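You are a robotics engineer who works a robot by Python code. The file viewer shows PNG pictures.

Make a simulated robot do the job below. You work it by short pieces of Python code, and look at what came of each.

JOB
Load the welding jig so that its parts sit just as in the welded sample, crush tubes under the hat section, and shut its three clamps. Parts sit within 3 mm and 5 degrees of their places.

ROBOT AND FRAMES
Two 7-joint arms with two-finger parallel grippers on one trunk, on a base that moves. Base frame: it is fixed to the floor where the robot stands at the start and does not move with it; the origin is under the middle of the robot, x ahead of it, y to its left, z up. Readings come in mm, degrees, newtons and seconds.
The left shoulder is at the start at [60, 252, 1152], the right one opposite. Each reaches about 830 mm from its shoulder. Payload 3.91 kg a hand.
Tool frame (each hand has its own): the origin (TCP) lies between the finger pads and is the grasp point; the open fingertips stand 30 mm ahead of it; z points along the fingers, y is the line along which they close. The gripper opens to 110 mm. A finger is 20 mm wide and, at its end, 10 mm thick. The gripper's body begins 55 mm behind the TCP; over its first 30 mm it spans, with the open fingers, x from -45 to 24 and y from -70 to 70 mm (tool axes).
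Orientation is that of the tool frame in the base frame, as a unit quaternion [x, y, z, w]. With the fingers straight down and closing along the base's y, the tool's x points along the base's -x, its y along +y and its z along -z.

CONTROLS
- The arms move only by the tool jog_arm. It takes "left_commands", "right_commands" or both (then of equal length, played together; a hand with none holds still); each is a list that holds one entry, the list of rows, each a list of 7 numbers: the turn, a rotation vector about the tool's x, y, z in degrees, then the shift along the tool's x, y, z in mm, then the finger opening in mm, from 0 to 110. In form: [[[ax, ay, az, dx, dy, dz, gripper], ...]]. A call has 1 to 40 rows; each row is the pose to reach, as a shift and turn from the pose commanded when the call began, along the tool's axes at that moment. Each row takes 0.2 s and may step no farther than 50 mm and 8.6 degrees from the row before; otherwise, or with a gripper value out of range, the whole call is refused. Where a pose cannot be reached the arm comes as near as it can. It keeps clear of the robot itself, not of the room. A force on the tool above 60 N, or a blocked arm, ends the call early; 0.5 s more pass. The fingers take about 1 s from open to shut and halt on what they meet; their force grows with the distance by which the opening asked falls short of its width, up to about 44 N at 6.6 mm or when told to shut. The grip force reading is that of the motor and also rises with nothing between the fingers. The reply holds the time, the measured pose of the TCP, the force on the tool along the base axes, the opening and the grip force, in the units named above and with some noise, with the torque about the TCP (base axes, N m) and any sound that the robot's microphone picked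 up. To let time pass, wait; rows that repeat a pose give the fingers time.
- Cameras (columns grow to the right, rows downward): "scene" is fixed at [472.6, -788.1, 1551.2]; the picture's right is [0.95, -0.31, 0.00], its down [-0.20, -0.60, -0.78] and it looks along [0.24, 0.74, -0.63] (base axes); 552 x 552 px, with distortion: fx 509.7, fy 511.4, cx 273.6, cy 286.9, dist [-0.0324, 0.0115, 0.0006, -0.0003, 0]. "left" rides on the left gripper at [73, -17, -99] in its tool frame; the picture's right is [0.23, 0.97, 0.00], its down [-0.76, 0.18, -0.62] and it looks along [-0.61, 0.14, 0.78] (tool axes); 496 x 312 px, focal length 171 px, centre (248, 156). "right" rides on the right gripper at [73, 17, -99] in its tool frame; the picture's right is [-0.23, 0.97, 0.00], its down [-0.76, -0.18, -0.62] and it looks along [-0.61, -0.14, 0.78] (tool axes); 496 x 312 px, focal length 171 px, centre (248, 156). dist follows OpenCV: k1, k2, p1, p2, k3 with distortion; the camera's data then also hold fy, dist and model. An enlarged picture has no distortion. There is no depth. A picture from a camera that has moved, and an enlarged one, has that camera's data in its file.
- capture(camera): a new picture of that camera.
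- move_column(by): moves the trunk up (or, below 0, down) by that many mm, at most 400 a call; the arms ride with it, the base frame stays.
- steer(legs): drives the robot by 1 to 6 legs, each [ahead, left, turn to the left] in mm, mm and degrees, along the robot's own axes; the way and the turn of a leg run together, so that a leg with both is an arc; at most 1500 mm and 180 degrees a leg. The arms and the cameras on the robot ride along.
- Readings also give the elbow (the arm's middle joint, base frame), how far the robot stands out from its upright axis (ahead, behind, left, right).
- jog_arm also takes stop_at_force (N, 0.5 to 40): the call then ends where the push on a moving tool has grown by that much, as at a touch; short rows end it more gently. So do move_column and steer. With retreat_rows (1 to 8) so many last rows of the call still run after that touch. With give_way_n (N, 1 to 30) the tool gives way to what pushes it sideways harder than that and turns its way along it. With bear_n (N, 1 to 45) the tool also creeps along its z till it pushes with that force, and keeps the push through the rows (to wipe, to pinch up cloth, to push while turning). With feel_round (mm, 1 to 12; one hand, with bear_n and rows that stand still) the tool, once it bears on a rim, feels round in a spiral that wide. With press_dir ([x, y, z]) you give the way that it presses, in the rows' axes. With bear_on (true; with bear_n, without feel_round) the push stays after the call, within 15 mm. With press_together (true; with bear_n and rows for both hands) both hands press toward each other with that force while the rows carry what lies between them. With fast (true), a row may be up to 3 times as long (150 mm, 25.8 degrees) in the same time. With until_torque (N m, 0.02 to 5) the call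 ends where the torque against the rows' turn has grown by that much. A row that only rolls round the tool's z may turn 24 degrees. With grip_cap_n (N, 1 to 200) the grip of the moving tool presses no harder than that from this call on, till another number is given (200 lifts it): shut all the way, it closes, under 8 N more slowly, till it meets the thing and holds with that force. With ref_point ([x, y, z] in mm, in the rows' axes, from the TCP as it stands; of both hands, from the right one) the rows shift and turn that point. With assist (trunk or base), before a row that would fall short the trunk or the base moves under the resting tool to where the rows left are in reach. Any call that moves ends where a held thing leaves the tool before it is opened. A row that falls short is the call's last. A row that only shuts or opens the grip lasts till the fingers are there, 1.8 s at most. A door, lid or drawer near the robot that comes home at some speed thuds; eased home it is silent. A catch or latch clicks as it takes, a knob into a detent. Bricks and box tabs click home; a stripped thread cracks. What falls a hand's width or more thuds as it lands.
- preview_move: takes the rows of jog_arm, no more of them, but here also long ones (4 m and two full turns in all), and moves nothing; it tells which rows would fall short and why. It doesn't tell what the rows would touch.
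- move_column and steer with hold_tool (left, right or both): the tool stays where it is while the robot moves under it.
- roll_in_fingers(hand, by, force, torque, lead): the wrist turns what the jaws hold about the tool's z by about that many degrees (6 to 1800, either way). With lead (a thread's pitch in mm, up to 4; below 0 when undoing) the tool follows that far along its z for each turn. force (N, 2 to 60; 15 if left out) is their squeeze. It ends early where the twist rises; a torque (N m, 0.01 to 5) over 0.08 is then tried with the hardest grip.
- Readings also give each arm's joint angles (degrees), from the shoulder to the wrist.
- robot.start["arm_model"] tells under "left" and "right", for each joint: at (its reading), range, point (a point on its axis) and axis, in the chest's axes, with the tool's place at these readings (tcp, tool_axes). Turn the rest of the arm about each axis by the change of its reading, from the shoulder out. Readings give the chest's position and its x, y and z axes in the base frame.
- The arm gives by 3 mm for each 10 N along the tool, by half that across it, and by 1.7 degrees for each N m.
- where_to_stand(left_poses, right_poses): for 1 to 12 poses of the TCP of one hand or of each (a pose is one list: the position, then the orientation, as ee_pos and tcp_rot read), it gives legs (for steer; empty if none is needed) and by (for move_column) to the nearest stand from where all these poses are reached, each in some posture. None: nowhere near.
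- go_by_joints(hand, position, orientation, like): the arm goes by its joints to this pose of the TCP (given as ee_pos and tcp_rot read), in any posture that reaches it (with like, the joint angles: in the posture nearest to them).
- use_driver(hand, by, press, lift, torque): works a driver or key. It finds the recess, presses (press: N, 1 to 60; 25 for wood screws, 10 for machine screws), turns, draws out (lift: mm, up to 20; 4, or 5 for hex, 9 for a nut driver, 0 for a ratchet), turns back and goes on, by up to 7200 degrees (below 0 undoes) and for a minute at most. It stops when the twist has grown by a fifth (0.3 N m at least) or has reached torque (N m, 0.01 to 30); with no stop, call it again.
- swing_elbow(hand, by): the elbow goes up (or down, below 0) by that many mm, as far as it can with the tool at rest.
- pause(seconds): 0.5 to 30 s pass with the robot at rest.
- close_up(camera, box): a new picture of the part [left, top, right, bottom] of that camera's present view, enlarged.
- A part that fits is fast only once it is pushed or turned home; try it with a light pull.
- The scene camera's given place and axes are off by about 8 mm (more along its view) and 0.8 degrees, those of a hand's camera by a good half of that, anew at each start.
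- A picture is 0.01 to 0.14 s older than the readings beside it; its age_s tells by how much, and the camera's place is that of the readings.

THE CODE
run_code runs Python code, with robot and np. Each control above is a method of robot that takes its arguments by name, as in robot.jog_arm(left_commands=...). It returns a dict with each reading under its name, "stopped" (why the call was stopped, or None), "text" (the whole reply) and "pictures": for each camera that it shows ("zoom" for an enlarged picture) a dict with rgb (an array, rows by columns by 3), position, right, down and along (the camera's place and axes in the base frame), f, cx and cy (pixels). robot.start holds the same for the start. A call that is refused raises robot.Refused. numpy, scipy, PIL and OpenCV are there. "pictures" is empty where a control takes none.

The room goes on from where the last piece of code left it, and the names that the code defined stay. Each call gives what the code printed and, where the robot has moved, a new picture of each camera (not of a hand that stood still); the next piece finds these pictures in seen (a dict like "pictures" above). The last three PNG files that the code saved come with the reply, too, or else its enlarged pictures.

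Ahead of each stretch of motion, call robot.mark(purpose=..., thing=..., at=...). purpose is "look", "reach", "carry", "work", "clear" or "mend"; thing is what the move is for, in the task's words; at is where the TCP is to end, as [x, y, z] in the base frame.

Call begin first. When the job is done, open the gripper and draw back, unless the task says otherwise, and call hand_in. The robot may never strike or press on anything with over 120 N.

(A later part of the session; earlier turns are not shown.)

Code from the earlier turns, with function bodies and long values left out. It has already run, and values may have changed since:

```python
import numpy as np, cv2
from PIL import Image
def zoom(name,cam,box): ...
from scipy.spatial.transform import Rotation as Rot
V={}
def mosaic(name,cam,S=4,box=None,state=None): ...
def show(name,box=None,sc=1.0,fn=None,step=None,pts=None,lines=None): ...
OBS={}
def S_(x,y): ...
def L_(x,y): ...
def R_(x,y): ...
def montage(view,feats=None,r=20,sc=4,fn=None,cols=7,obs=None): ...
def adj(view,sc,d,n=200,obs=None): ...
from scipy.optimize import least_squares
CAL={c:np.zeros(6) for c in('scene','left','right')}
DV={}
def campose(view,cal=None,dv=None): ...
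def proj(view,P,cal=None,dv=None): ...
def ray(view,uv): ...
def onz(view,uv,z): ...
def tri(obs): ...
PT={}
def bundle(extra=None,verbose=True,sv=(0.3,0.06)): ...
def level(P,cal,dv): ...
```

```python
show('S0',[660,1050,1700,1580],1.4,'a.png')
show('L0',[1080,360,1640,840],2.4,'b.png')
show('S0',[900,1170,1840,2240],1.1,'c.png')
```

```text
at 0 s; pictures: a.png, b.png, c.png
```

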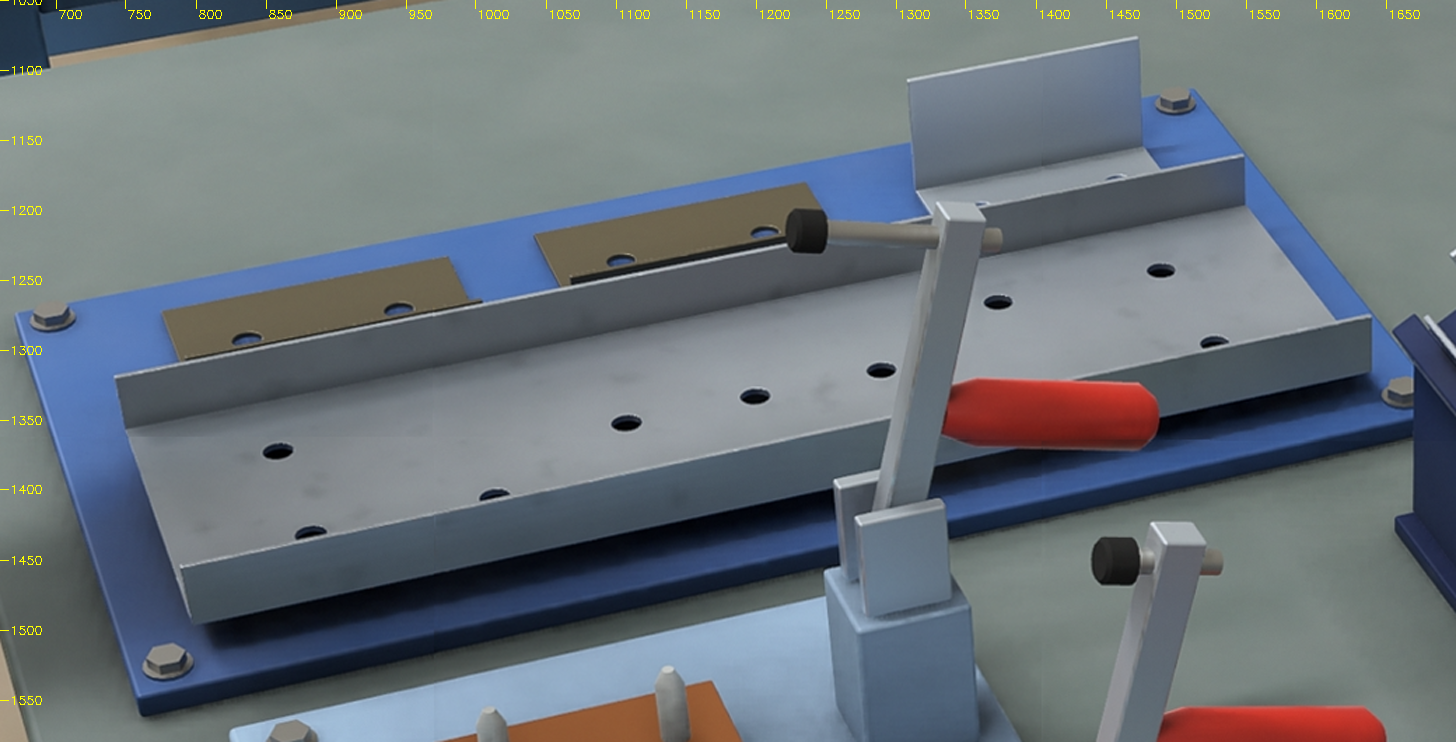

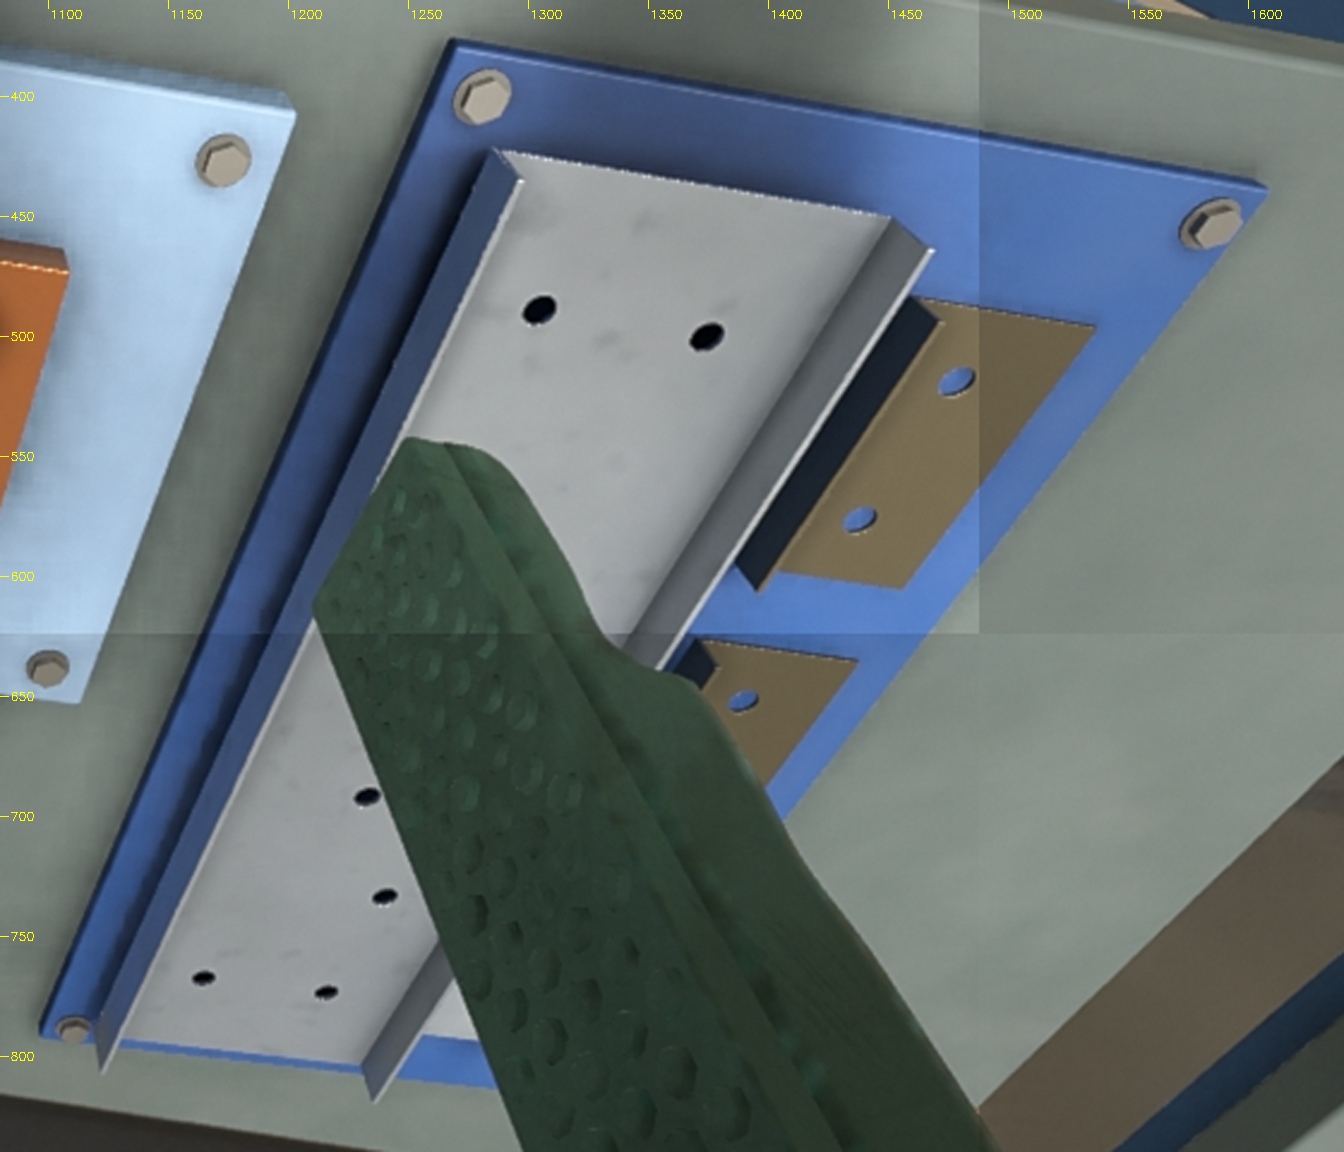

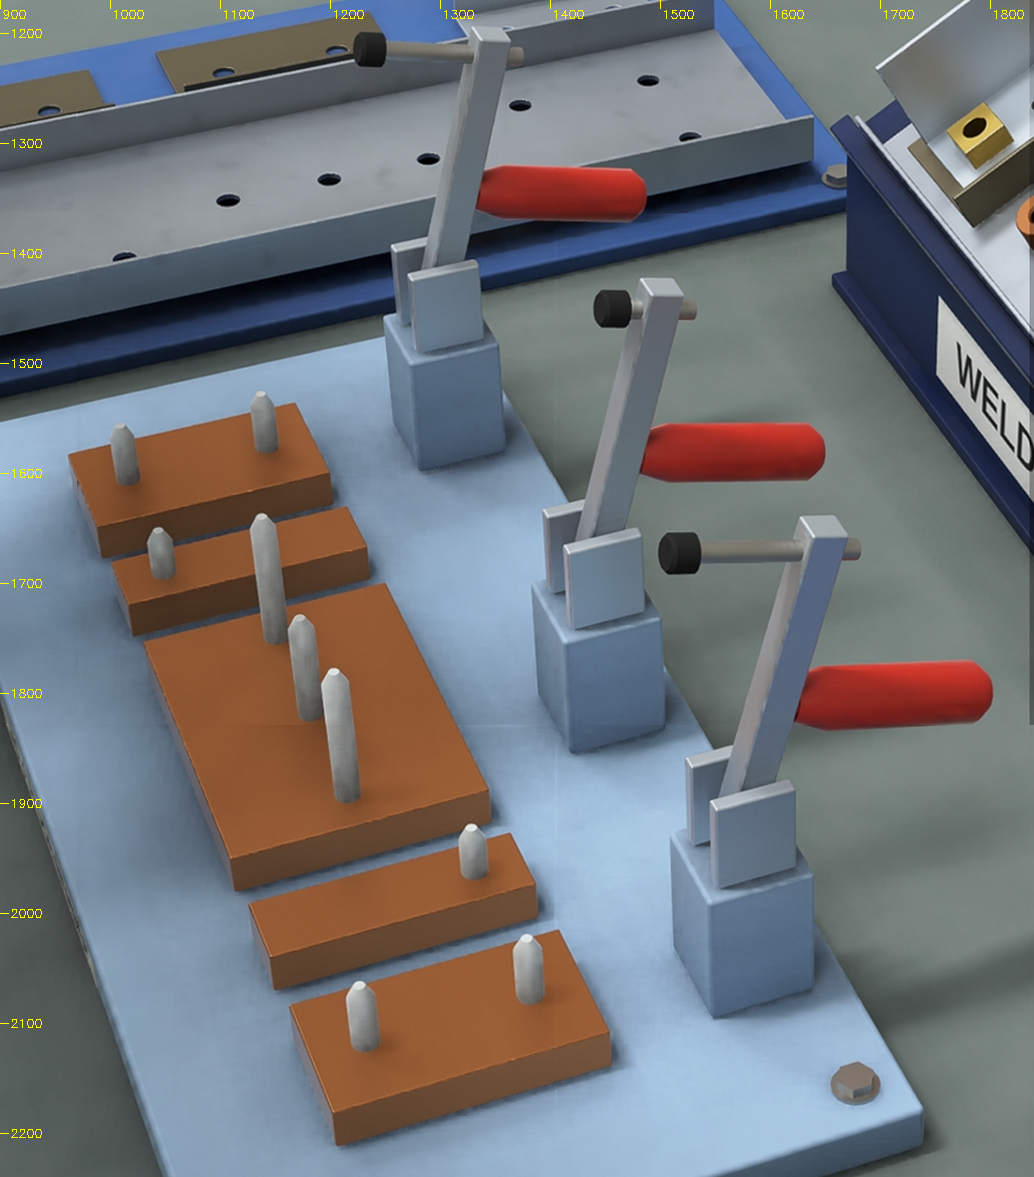

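```python
A=lambda x,y:[660+x/1.4,1050+y/1.4]
B=lambda x,y:[1080+x/2.4,360+y/2.4]
C=lambda x,y:[900+x/1.1,1170+y/1.1]
def setjig():
    global JO,JA,JR
    d=(PT['P1']+PT['P2']-PT['P8']-PT['P9']); JA=np.degrees(np.arctan2(-d[0],d[1]))
    JO=np.mean([PT['P%d'%i] for i in range(1,10)],0); JO[2]=0
    JR=Rot.from_euler('z',JA,degrees=True).as_matrix()
setjig(); print(JO,JA)
def toJ(P): return (np.asarray(P)-JO)@JR
def frJ(P): return np.asarray(P,float)@JR.T+JO
for k in PT: print(k,toJ(PT[k]))
def t2(n,a,b):
    P=tri([('S0',a),('L0',b)]); print(n,toJ(P),proj('S0',P)-a); return P
t2('ch flange top near-left',A(115,376),B(934,251))
t2('ch flange top near-right',A(181,566),B(521,181))
t2('ch flange top far-right',A(1370,316),B(102,1074))
t2('ch flange top far-left',A(1243,155),B(374,1102))
t2('ch bottom near-right',A(192,624),B(494,149))
t2('plate1 corner near-left',A(162,311),B(1097,326))
t2('plate1 corner far-left',A(448,257),B(906,589))
t2('plate1 lip near',A(186,358),B(941,322))
t2('plate1 lip far',A(482,299),B(759,592))
t2('plate1 hole near',A(247,339),B(956,382))
t2('plate1 hole far',A(398,309),B(860,520))
t2('plate2 corner near-left',A(533,235),B(860,660))
t2('plate2 lip near',A(571,276),B(718,667))
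t2('plate2 hole near',A(621,260),B(743,701))
t2('tray corner nr',A(136,697),B(452,44))
z=867.6
for n,p in dict(p2hole=A(764,232),p2far=A(807,183),Lb1=A(917,190),Lb2=A(1142,148),Lh1=A(977,207),Lh2=A(1115,179)).items(): print(n,toJ(onz('S0',p,z)))
def vert(view,uv,xy):
    p,d=ray(view,uv); t=((np.asarray(xy)[:2]-p[:2])@d[:2])/(d[:2]@d[:2]); return p+t*d
print('Ltop',toJ(vert('S0',A(908,80),onz('S0',A(917,190),z))),toJ(vert('S0',A(1137,38),onz('S0',A(1142,148),z))))
t2('block nl',C(69,456),B(69,272))
for n,p in dict(b1=C(69,456),b2=C(296,404),b3=C(330,472),b4=C(98,527),m1=C(145,643),m2=C(386,584),m3=C(489,789),m4=C(231,857),r1=C(290,1007),r3=C(610,1033),pinbase6=C(347,793),pinbase8=C(366,1041)).items(): print(n,toJ(onz('S0',p,888)))
```

```text
[574.   -3.3   0. ] 3.8924576671267843
C1 [-44.5 333.8 878.8]
C7 [178.1 334.7 878.6]
C9 [231.2 333.8 878.6]
H1 [ -57.4 -324.5  897.1]
H2 [ -18.4 -330.3  897. ]
H3 [  20.6 -336.   897.1]
Jfl [ 98.5 192.2 879.9]
Jfr [  98.3 -192.3  879.8]
Jnl [-68.9 192.3 879.9]
Jnr [ -69.  -192.1  879.8]
P1 [-23.6 137.9 911. ]
P2 [ 23.6 137.9 911. ]
P3 [-24.6  84.8 906.1]
P4 [  0.1  39.6 936.5]
P5 [  0.1  -0.1 926.8]
P6 [ -0.1 -39.4 936.6]
P7 [ 24.6 -84.7 906. ]
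P8 [ -23.7 -137.9  911. ]
P9 [  23.6 -138.1  911. ]
Q1 [  66.8 -315.1  876.2]
Q2 [  79.4 -366.7  876.2]
Q3 [  95.9 -424.6  876.3]
T2 [  53.5 -423.3  894.4]
T3 [ 163.1 -435.1  894.2]
TLnl [-92.5 452.6 872.2]
TLnr [-92.6 252.6 872.2]
TRnl [ -92.7 -252.3  872.2]
X1 [  13.1 -426.   876.4]
ch flange top near-left [-83.3 364.  896.4] [ 0.3 -0.3]
ch flange top near-right [-83.4 256.9 896.5] [ 0.2 -0.2]
ch flange top far-right [270.2 256.7 896. ] [ 0.2 -0.4]
ch flange top far-left [270.2 363.1 895.7] [-0.2  0.5]
ch bottom near-right [-83.6 256.6 877.4] [ 0.5 -0.4]
plate1 corner near-left [-60.9 441.9 870. ] [-0.5  0.5]
plate1 corner far-left [ 29.9 444.4 868.4] [ 0.2 -0.3]
plate1 lip near [-60.6 388.3 883.5] [ 0. -0.]
plate1 lip far [ 29.6 388.8 883.2] [-0.3  0.4]
plate1 hole near [-39.5 413.9 870.9] [-0.  0.]
plate1 hole far [  7.5 414.1 870.9] [ 0. -0.]
plate2 corner near-left [ 57.8 445.9 869.3] [-0.1  0.2]
plate2 lip near [ 58.1 391.5 883.4] [-0.3  0.5]
plate2 hole near [ 79.4 418.  870.1] [-0.3  0.5]
tray corner nr [-103.7  239.6  869.1] [-0.1  0.1]
p2hole [127.6 422.7 867.6]
p2far [149.5 448.3 867.6]
Lb1 [181.4 430.2 867.6]
Lb2 [259.1 428.8 867.6]
Lh1 [196.1 412.1 867.6]
Lh2 [243.8 412.5 867.6]
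Ltop [181.2 430.3 907.4] [258.8 428.9 907.8]
block nl [-38.9 159.3 888.5] [ 0.3 -0.2]
b1 [-38.9 159.8 888. ]
b2 [ 39.4 159.9 888. ]
b3 [ 39.4 118.  888. ]
b4 [-38.8 117.8 888. ]
m1 [-38.7  53.7 888. ]
m2 [ 39.4  53.5 888. ]
m3 [ 39.6 -51.8 888. ]
m4 [-38.8 -51.3 888. ]
r1 [ -39.1 -116.2  888. ]
r3 [  39.3 -159.1  888. ]
pinbase6 [  0.1 -37.5 888. ]
pinbase8 [ -23.4 -136.6  888. ]
at 0 s; pictures: none, as the robot has not moved
```

```python
show('S0',[1180,2200,2560,3100],1.05,'a.png')
show('L0',[0,180,520,700],2.2,'b.png')
show('S0',[1650,1080,2520,1920],1.3,'c.png')
```

```text
at 0 s; pictures: a.png, b.png, c.png
```

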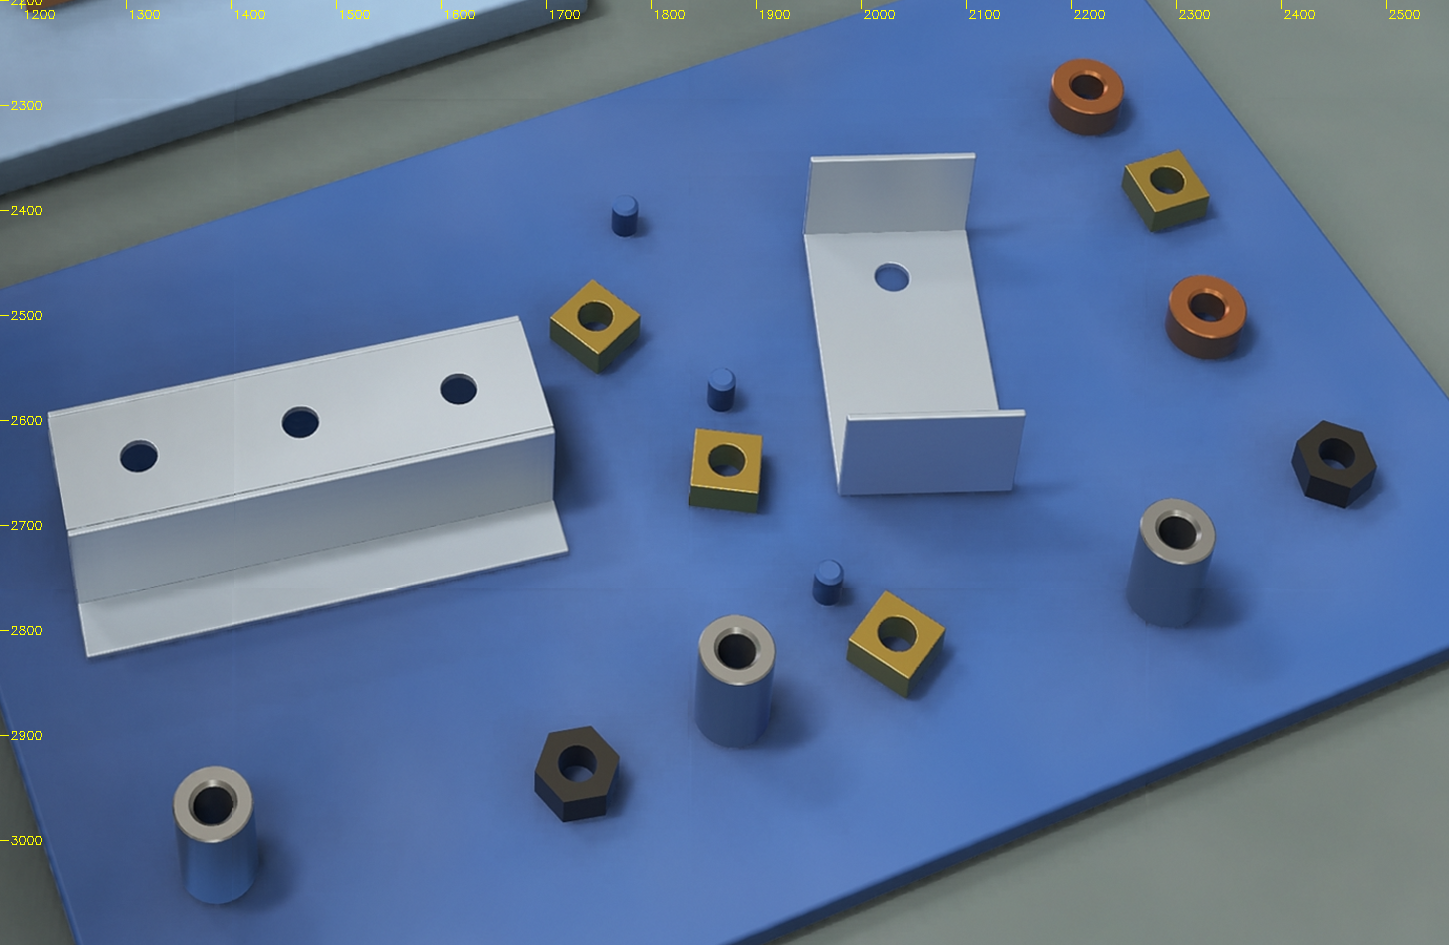

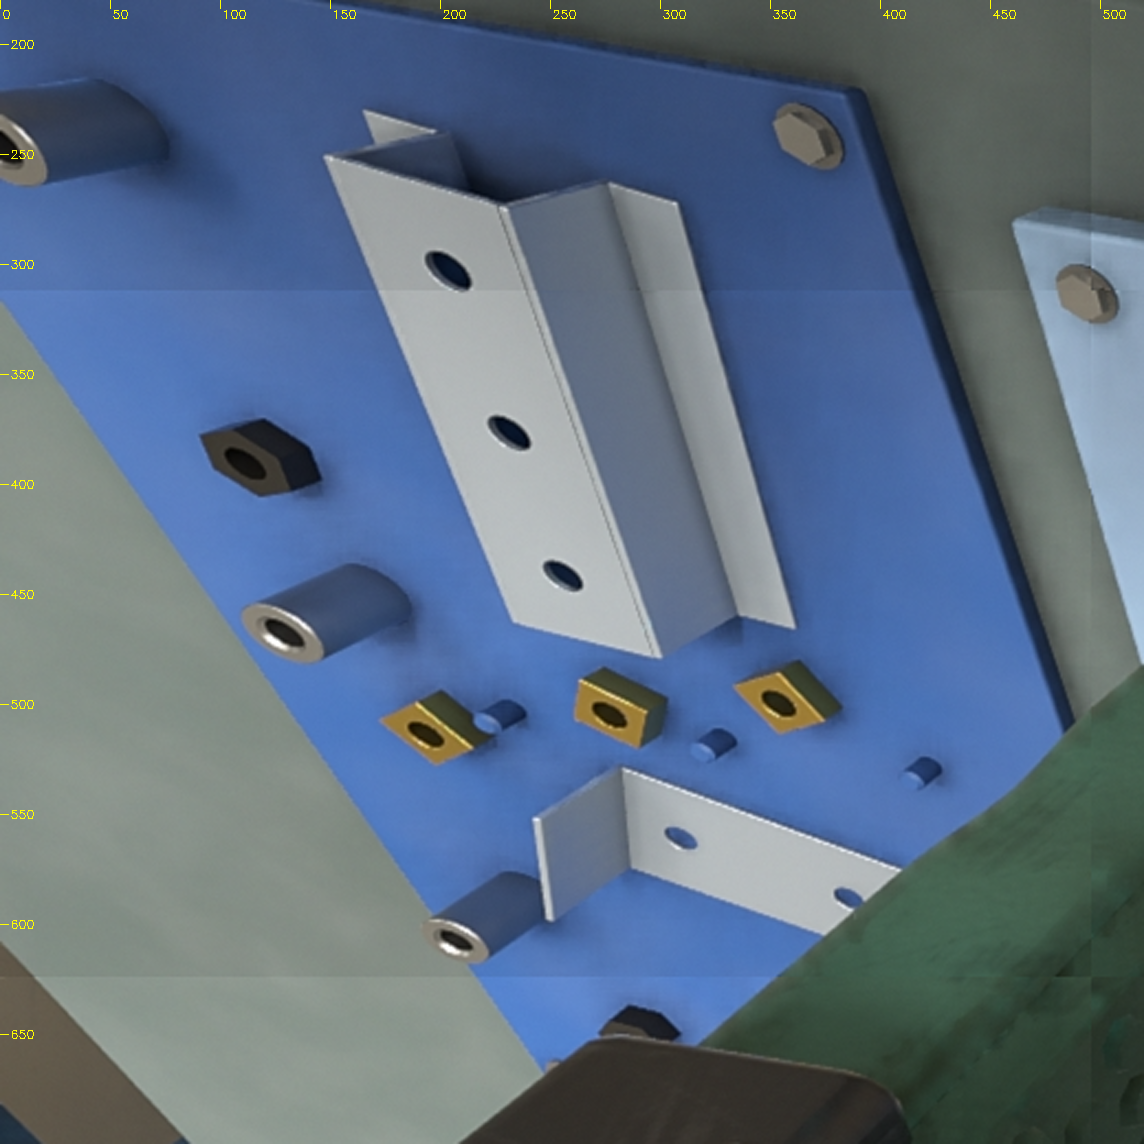

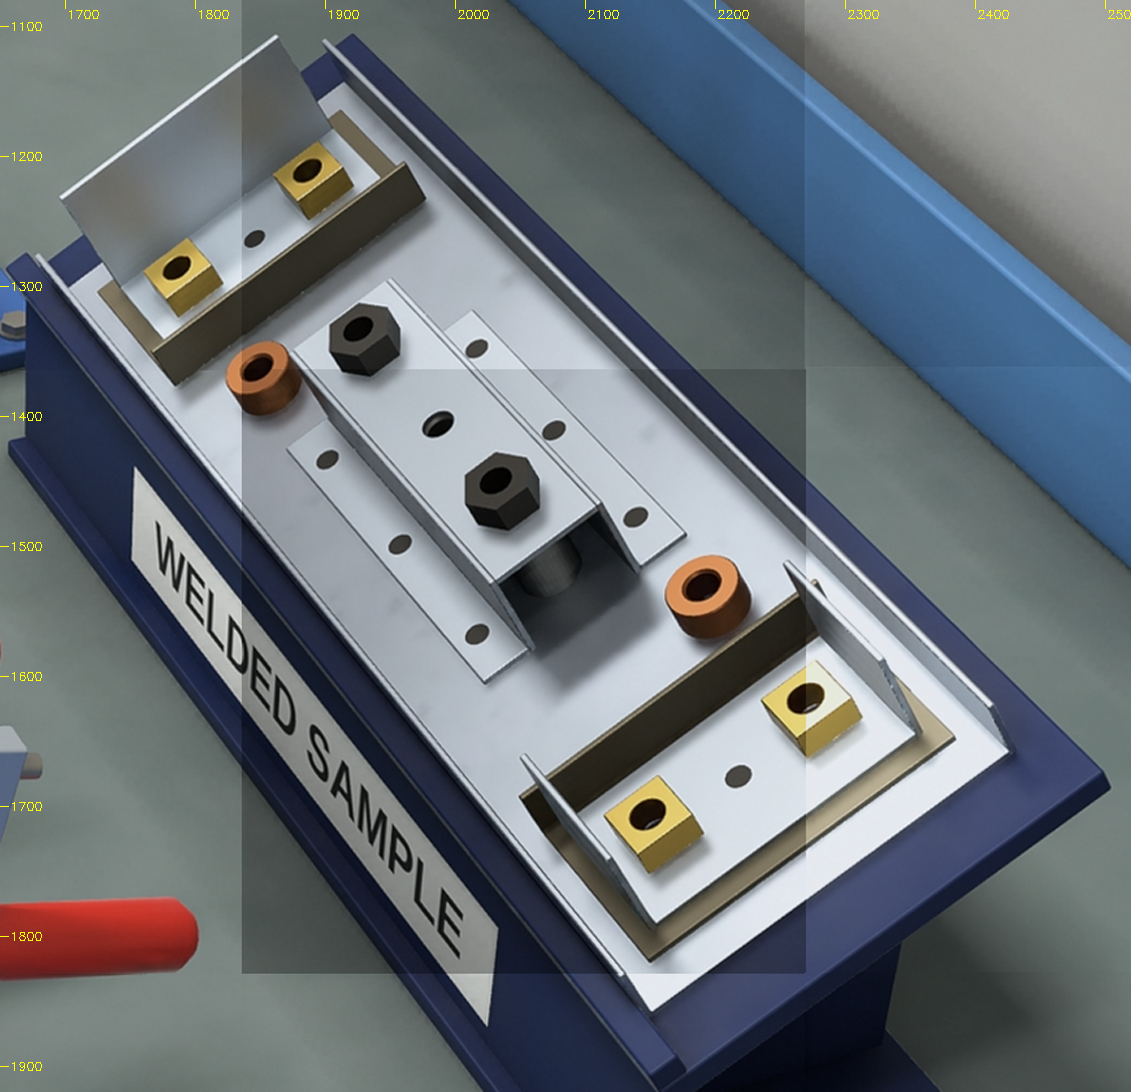

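```python
A2=lambda x,y:[1180+x/1.05,2200+y/1.05]
B2=lambda x,y:[x/2.2,180+y/2.2]
C2=lambda x,y:[1650+x/1.3,1080+y/1.3]
def t3(n,a,b):
    P=tri([('S0',a),('L0',b)]); print(n,P,proj('S0',P)-a); return P
t3('hat top nr',A2(69,535),B2(325,157)); t3('hat top nl',A2(48,412),B2(509,207)); t3('hat top fl',A2(518,316),B2(660,658)); t3('hat top fr',A2(555,432),B2(512,622))
t3('hat fl nr',A2(87,657),B2(362,110))
t3('U hole left',A2(892,277),B2(849,899)); t3('U top nr',A2(847,417),B2(534,819)); t3('U top fr',A2(1025,413),B2(548,920)); t3('U bot nr',A2(839,495),B2(620,766))
t3('peg1',A2(625,206),B2(914,778)); t3('peg2',A2(722,379),B2(703,751)); t3('peg3',A2(829,573),B2(487,721))
for n,ps in dict(Q1=[(550,319),(593,280),(641,315),(598,354)],Q2=[(695,429),(762,435),(758,493),(690,486)],Q3=[(886,591),(945,624),(908,678),(848,644)],Q4=[(1124,166),(1179,150),(1210,195),(1154,212)],
   X1=[(548,733),(591,726),(620,757),(606,794),(563,801),(534,771)],X2=[(1324,420),(1364,429),(1377,462),(1350,487),(1310,478),(1297,445)]).items():
    P=np.array([onz('S0',A2(*p),876.3) for p in ps]); d=np.roll(P,-1,0)-P
    print(n,P.mean(0),np.linalg.norm(d,axis=1),np.degrees(np.arctan2(d[:,1],d[:,0]))%(360/len(ps)))
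for n,(p,z,w,h) in dict(T1=((213,803),894.3,81,41),T2=((737,649),894.3,77,38),T3=((1178,531),894.3,76,38),G1=((1088,86),877,73,33),G2=((1207,305),877,78,35),H2=((300,422),897,37,37),Q2=((727,460),876.3,38,38)).items():
    P=onz('S0',A2(*p),z); s=np.linalg.norm(onz('S0',A2(p[0]+1,p[1]),z)-P); print(n,P,w*s,h*s)
for n,p in dict(U1=(811,157),U2=(975,153),U3=(1025,413),U4=(847,417)).items(): print(n,onz('S0',A2(*p),897))
print('pin dia', 26*np.dot(PT['P9']-campose('S0')[0],campose('S0')[1][:,2])/V['S0']['f'])
print('nut bottom',vert('S0',A2(756,513),onz('S0',A2(758,493),876.3)),vert('S0',A2(563,822),onz('S0',A2(563,801),876.3)))
# sample by PnP
obj=np.array([[-23.6,138,12.5],[23.6,138,12.5],[-23.6,-138,12.5],[23.6,-138,12.5],[0,0,30.5],[0,39.5,39],[0,-39.5,39],[-24.6,84.7,11],[24.6,-84.7,11]])
img=np.array([C2(*p) for p in[(177,267),(307,171),(647,814),(805,697),(438,424),(358,328),(496,481),(257,368),(702,585)]])
def rs(x): return (proj('S0',obj@Rot.from_rotvec(x[3:]).as_matrix().T+x[:3])-img).ravel()
s=least_squares(rs,[800,0,950,0,-0.5,0]); print(s.x[:3],np.degrees(s.x[3:]),s.fun)
SR=Rot.from_rotvec(s.x[3:]).as_matrix(); SO=s.x[:3]
def ons(uv,h):
    p,d=ray('S0',uv); p=(p-SO)@SR; d=d@SR; return p+d*(h-p[2])/d[2]
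for n,(p,h) in dict(plate_r=((650,961),3),plate_r2=((955,739),3),U=((657,924),4),U2=((919,735),4),lipR=((520,796),17),lipL=((152,350),17),lipL2=((405,162),17),plateL=((98,291),3),Ltop=((61,198),43),Ltop2=((277,36),43),hat1=((492,583),30.5),hat2=((602,503),30.5),hat3=((391,280),30.5),hatf=((485,682),3),
  q1=((604,818),12.5),q2=((658,775),12.5),q3=((692,812),12.5),q4=((637,854),12.5)).items(): print(n,ons(C2(*p),h))
show('S0',[1880,1290,2100,1510],5,'a.png')
show('L0',[560,540,1120,830],2.5,'b.png')
show('R0',[1620,590,1984,900],3,'c.png')
```

```text
hat top nr [ 518.1 -346.7  897. ] [ 0. -0.]
hat top nl [ 520.6 -311.6  896.4] [-0.9  0.6]
hat top fl [ 637.9 -321.4  896.9] [-0.  0.]
hat top fr [ 635.4 -356.2  897. ] [-0.2  0.2]
hat fl nr [ 516.7 -361.8  869.4] [-0.1  0.1]
U hole left [ 742.1 -321.4  869.2] [ 0.1 -0.1]
U top nr [ 703.2 -375.8  899.1] [ 0.1 -0.1]
U top fr [ 744.5 -388.3  898.9] [ 0. -0.]
U bot nr [ 703.6 -376.4  867.8] [ 1.2 -1.3]
peg1 [ 681.5 -282.   875.3] [-0.8  0.8]
peg2 [ 685.6 -341.3  875.9] [-0.6  0.6]
peg3 [ 689.4 -400.5  875.9] [-0.8  0.8]
Q1 [ 661.9 -313.5  876.3] [16.7 16.3 16.5 16.1] [28.6 29.2 28.  29.8]
Q2 [ 677.8 -363.9  876.3] [16.6 16.7 16.6 16.4] [65.5 64.3 64.7 64.3]
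Q3 [ 698.3 -420.5  876.3] [15.7 17.2 15.8 17.3] [37.9 35.4 38.1 35.1]
Q4 [ 822.  -320.5  876.3] [16.6 16.2 16.8 16.4] [0.7 2.1 1.1 1.4]
X1 [ 615.9 -427.3  876.3] [10.   9.9  9.6  9.9  9.7  9.9] [51.4 51.6 50.4 51.3 53.3 51.8]
X2 [ 821.8 -409.7  876.3] [ 9.8  9.6 10.8  9.6  9.5 10.9] [26.  18.6 22.6 26.2 19.6 23.2]
T1 [ 533.4 -420.2  894.3] 17.741149842106907 8.980088191683743
T2 [ 656.2 -422.1  894.3] 17.561532053609376 8.666730104378653
T3 [ 766.2 -426.5  894.3] 17.900358982160068 8.950179491080034
G1 [ 816.6 -284.8  877. ] 20.095118479868542 9.084094655283039
G2 [ 812.4 -360.4  877. ] 20.09651311753601 9.017666142484106
H2 [ 577.9 -334.   897. ] 8.941626684249549 8.941626684249549
Q2 [ 678.1 -363.8  876.3] 9.372037357478254 9.372037357478254
U1 [ 726.9 -298.2  897. ]
U2 [ 768.1 -310.6  897. ]
U3 [ 745.3 -387.2  897. ]
U4 [ 703.9 -374.6  897. ]
pin dia 7.7993936773821435
nut bottom [ 681.7 -374.9  867.8] [ 610.  -434.9  867.2]
[884.7  22.2 951. ] [  1.3 -29.9   3.9] [ 1.   1.5  0.4  0.9  1.5  0.4  0.5  2.  -0.5 -1.1  0.   0.6 -0.  -0.4 -0.9 -2.3 -1.9 -1.7]
plate_r [ -45.5 -167.4    3. ]
plate_r2 [  44.7 -167.6    3. ]
U [ -38.5 -160.3    4. ]
U2 [  39.  -160.9    4. ]
lipR [ -45.3 -112.2   17. ]
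lipL [-45.  110.3  17. ]
lipL2 [ 45.2 109.8  17. ]
plateL [-45.2 164.    3. ]
Ltop [-39.1 159.4  43. ]
Ltop2 [ 39.4 159.2  43. ]
hat1 [-17.2 -60.   30.5]
hat2 [ 17.3 -60.4  30.5]
hat3 [16.9 57.1 30.5]
hatf [-32.4 -60.6   3. ]
q1 [ -32.5 -130.3   12.5]
q2 [ -15.6 -129.5   12.5]
q3 [ -15.3 -145.4   12.5]
q4 [ -32.  -145.9   12.5]
at 0 s; pictures: a.png, b.png, c.png
```

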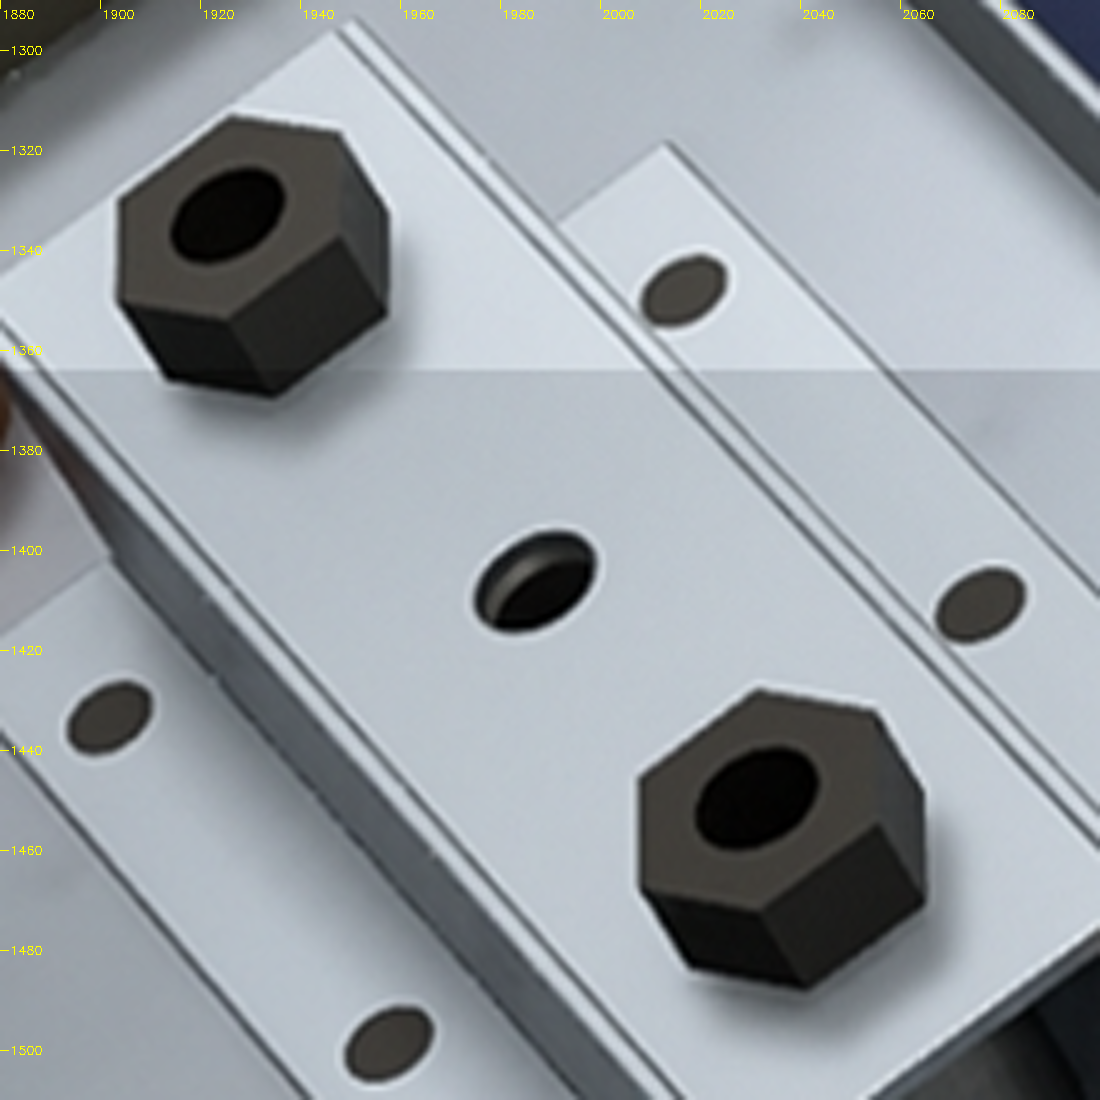

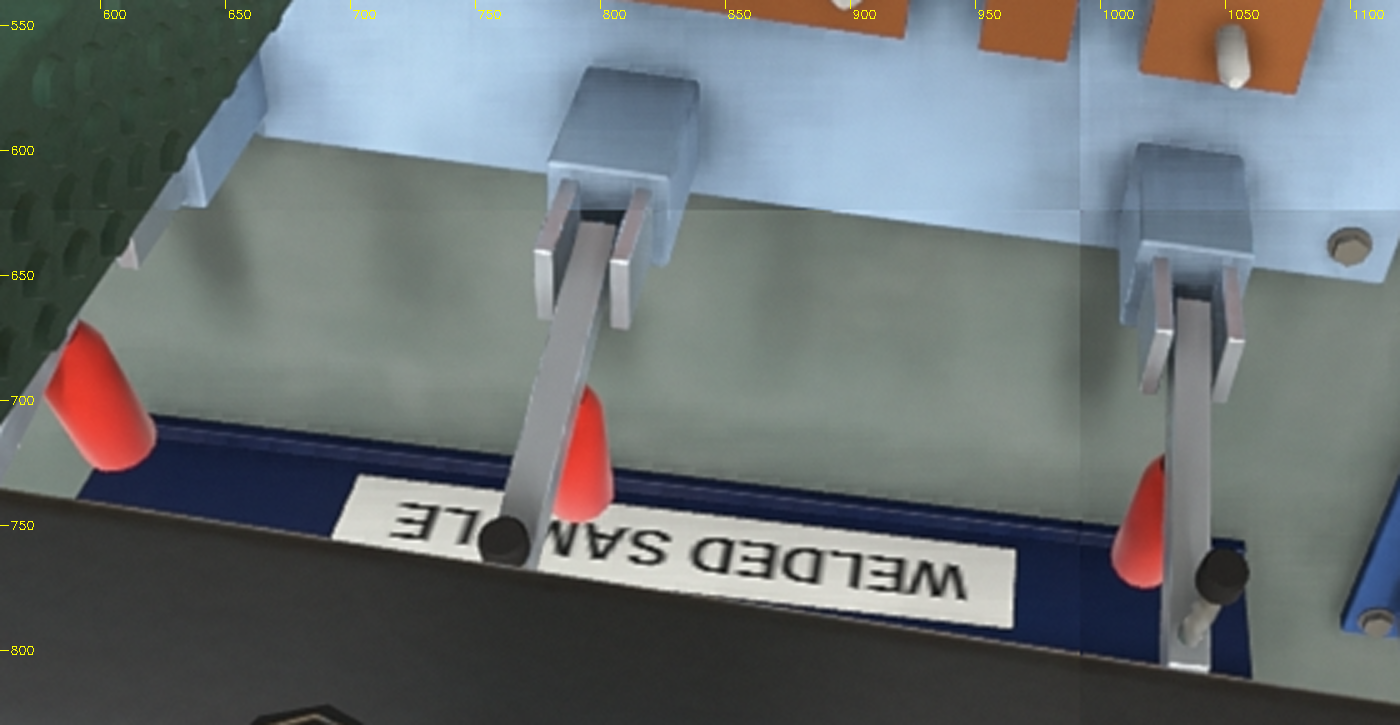

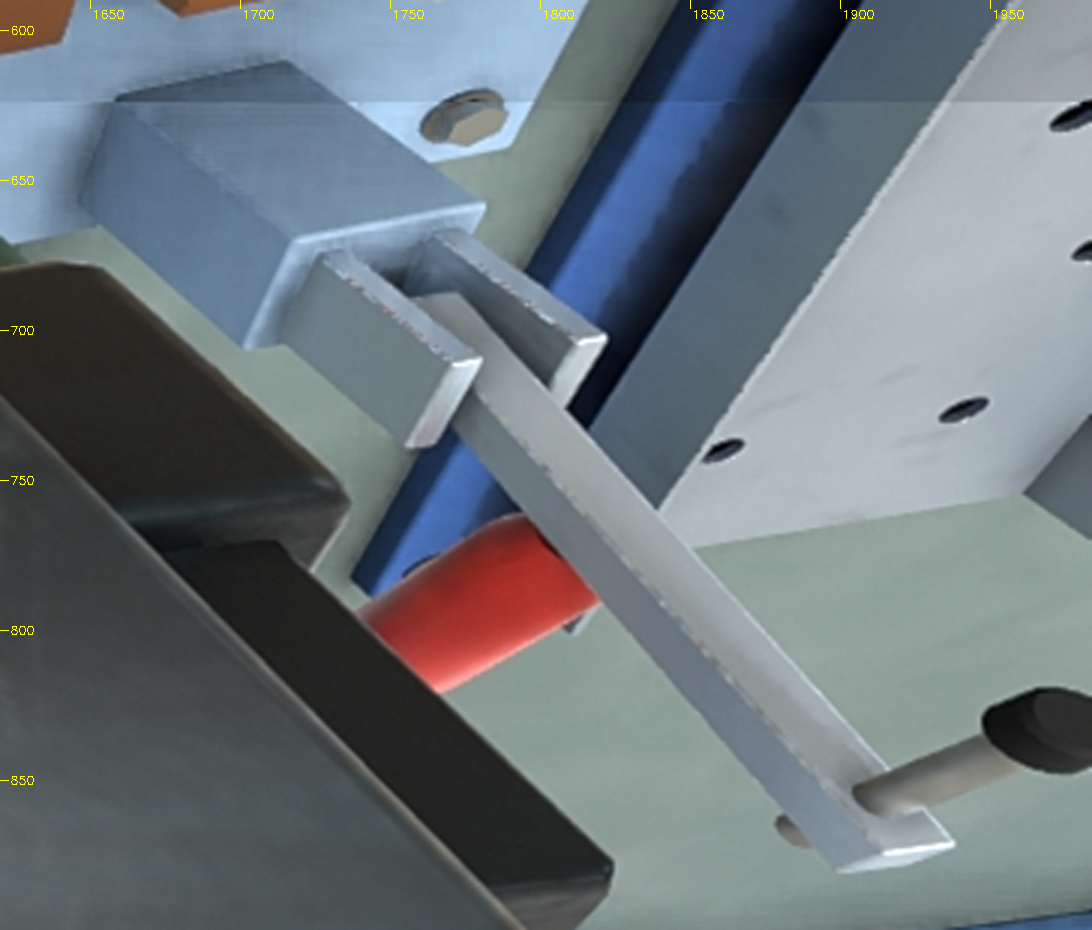

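```python
B3=lambda x,y:[560+x/2.5,540+y/2.5]
t2('mid pad',C(600,308),B3(505,541)); t2('left pad',C(358,48),B3(1224,573))
t2('mid post top nr',C(563,641),B3(548,160)); t2('mid post top nl',C(531,588),B3(669,174))
t2('mid cheek top nr',C(564,546),B3(534,250));
t2('left post top nr',C(411,362),B3(1139,241)); t2('left post top nl',C(384,320),B3(1253,255))
t2('left cheek',C(408,275),B3(1154,331))
def ony(view,uv,y):
    p,d=ray(view,uv); p=toJ(p); d=d@JR; return p+d*(y-p[1])/d[1]
show('S0',[1480,1610,1830,2110],2.4,'a.png')
show('S0',[1360,1400,1680,1870],2.4,'b.png')
```

```text
mid pad [  92.8  -17.1 1024.8] [ 0.8 -1.4]
left pad [  67.6  137.3 1032.4] [ 0.4 -1. ]
mid post top nr [ 70.8 -32.7 920.4] [-0.5  0.6]
mid post top nl [ 71.2  -2.4 918.4] [ 0.4 -0.5]
mid cheek top nr [ 74.  -28.4 952. ] [-0.8  1.1]
left post top nr [ 71.1 121.8 921.3] [-0.6  0.8]
left post top nl [ 71.5 152.9 919.2] [ 0.7 -1. ]
left cheek [ 73.7 125.5 952.8] [-0.4  0.6]
at 0 s; pictures: a.png, b.png
```

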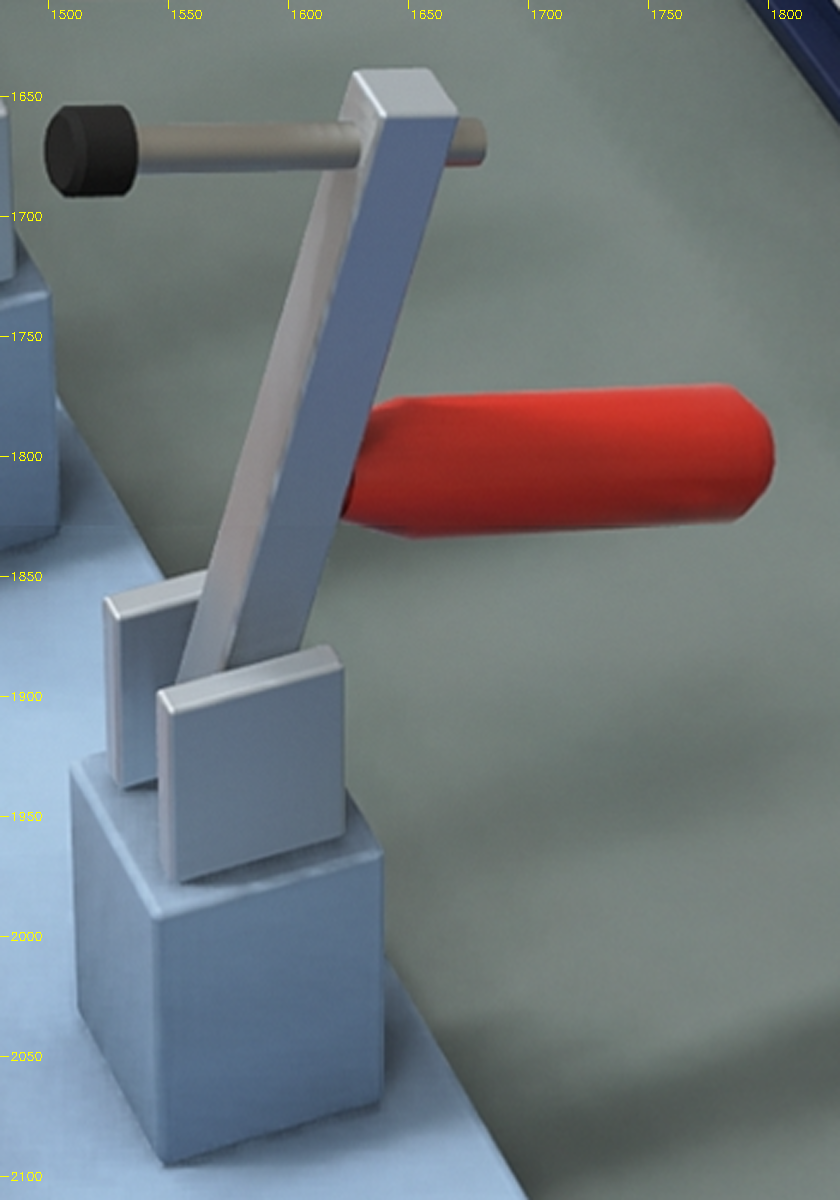

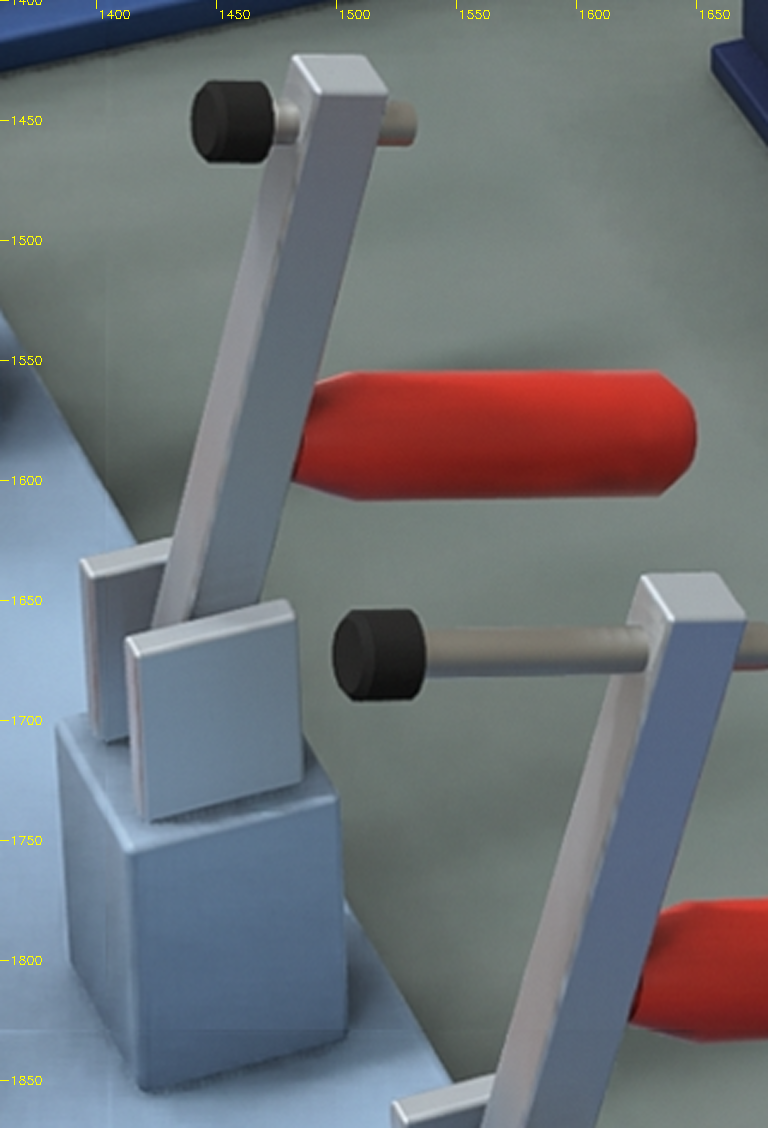

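```python
A3=lambda x,y:[1480+x/2.4,1610+y/2.4]
for n,(p,y) in dict(pad=((62,151),-138),spend=((482,141),-138),barend=((407,93),-138),bar1=((384,120),-144),bar2=((459,118),-144),bar3=((226,668),-144),bar4=((301,648),-144),htip=((768,452),-138),h1=((400,467),-138),h2=((730,452),-138),ch1=((172,714),-150),ch2=((345,666),-150),ch3=((345,833),-150),ch4=((178,883),-150)).items(): print(n,ony('S0',A3(*p),y))
A4=lambda x,y:[1360+x/2.4,1400+y/2.4]
for n,(p,y) in dict(pad=((205,121),-18),barend=((341,75),-18),htip=((690,433),-18),h1=((350,436),-18)).items(): print(n,ony('S0',A4(*p),y))
def Rdown(yaw,tilt=0,roll=0):
    # yaw 0: fingers down, closing along base y, camera toward the robot
    return Rot.from_euler('z',yaw,degrees=True)*Rot.from_quat([0,1,0,0])*Rot.from_euler('yx',[tilt,roll],degrees=True)
def pose(p,R): return [float(a) for a in p]+[float(a) for a in R.as_quat()]
ST=dict(robot.start)
def prev(hand,poses,g=50):
    p0=np.array(ST[hand+'_ee_pos']);R0=Rot.from_quat(ST[hand+'_tcp_rot'])
    rows=[[*map(float,np.degrees((R0.inv()*R).as_rotvec())),*map(float,R0.inv().apply(np.array(p)-p0)),g] for p,R in poses]
    r=robot.preview_move(**{hand+'_commands':[rows]}); print(r['text']); return r
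chc=frJ([93.4,310.2,905])
print(chc)
r=prev('left',[(chc+[0,0,120],Rdown(JA)),(chc,Rdown(JA)),(chc+[0,0,180],Rdown(JA)),(frJ([-30,0,1080]),Rdown(JA-90)),(frJ([0,0,920]),Rdown(JA-90))])
print(r.keys())
r=prev('left',[(chc+[0,0,120],Rdown(JA)),(chc,Rdown(JA)),(chc+[0,0,180],Rdown(JA)),(frJ([-30,0,1080]),Rdown(JA+90)),(frJ([0,0,920]),Rdown(JA+90))])
```

```text
pad [  67.7 -138.  1031.3]
spend [ 121. -138. 1017.]
barend [ 111.3 -138.  1027.1]
bar1 [ 105.8 -144.  1029. ]
bar2 [ 115.4 -144.  1026.4]
bar3 [  84.8 -144.   949.3]
bar4 [  94.8 -144.   949.2]
htip [ 161. -138.  955.]
h1 [ 110.5 -138.   968.9]
h2 [ 155.6 -138.   956.7]
ch1 [  75.3 -150.   950. ]
ch2 [  98.2 -150.   950.1]
ch3 [  98.1 -150.   921.8]
ch4 [  75.6 -150.   921.3]
pad [  92.2  -18.  1024.9]
barend [ 111.1  -18.  1027.2]
htip [160.4 -18.  955.5]
h1 [110.6 -18.  968.9]
[646.1 312.5 905. ]
left hand would fall short: row 4, 5 (row 4: joint 7 at its end (1 is at the shoulder); short by 167.0 mm and 45.0 degrees; another posture of the arm reaches the last pose; with assist the robot looks for a place from which the rows are in reach)
dict_keys(['stopped', 'text', 'left hand would fall short', 'pictures'])
every row is in reach
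at 0 s; pictures: scene
```

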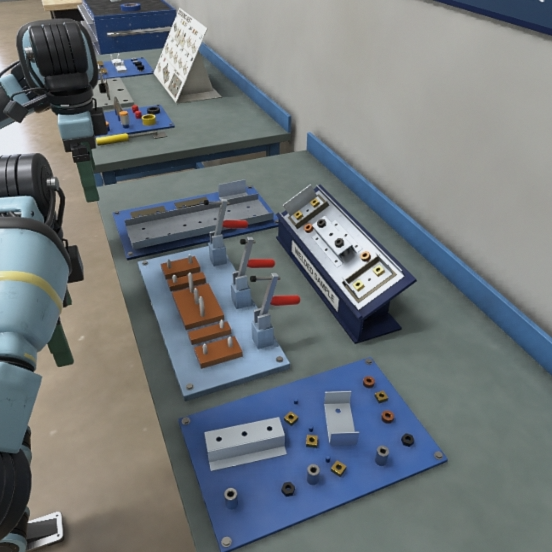

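```python
v,r=mosaic('S0g','scene',6,[0,10,130,385])
show('S0g',[0,60,750,1300],0.9,'a.png')
show('L0',None,0.75,'b.png')
show('R0',None,0.75,'c.png')
```

```text
at 0 s; pictures: a.png, b.png, c.png
```

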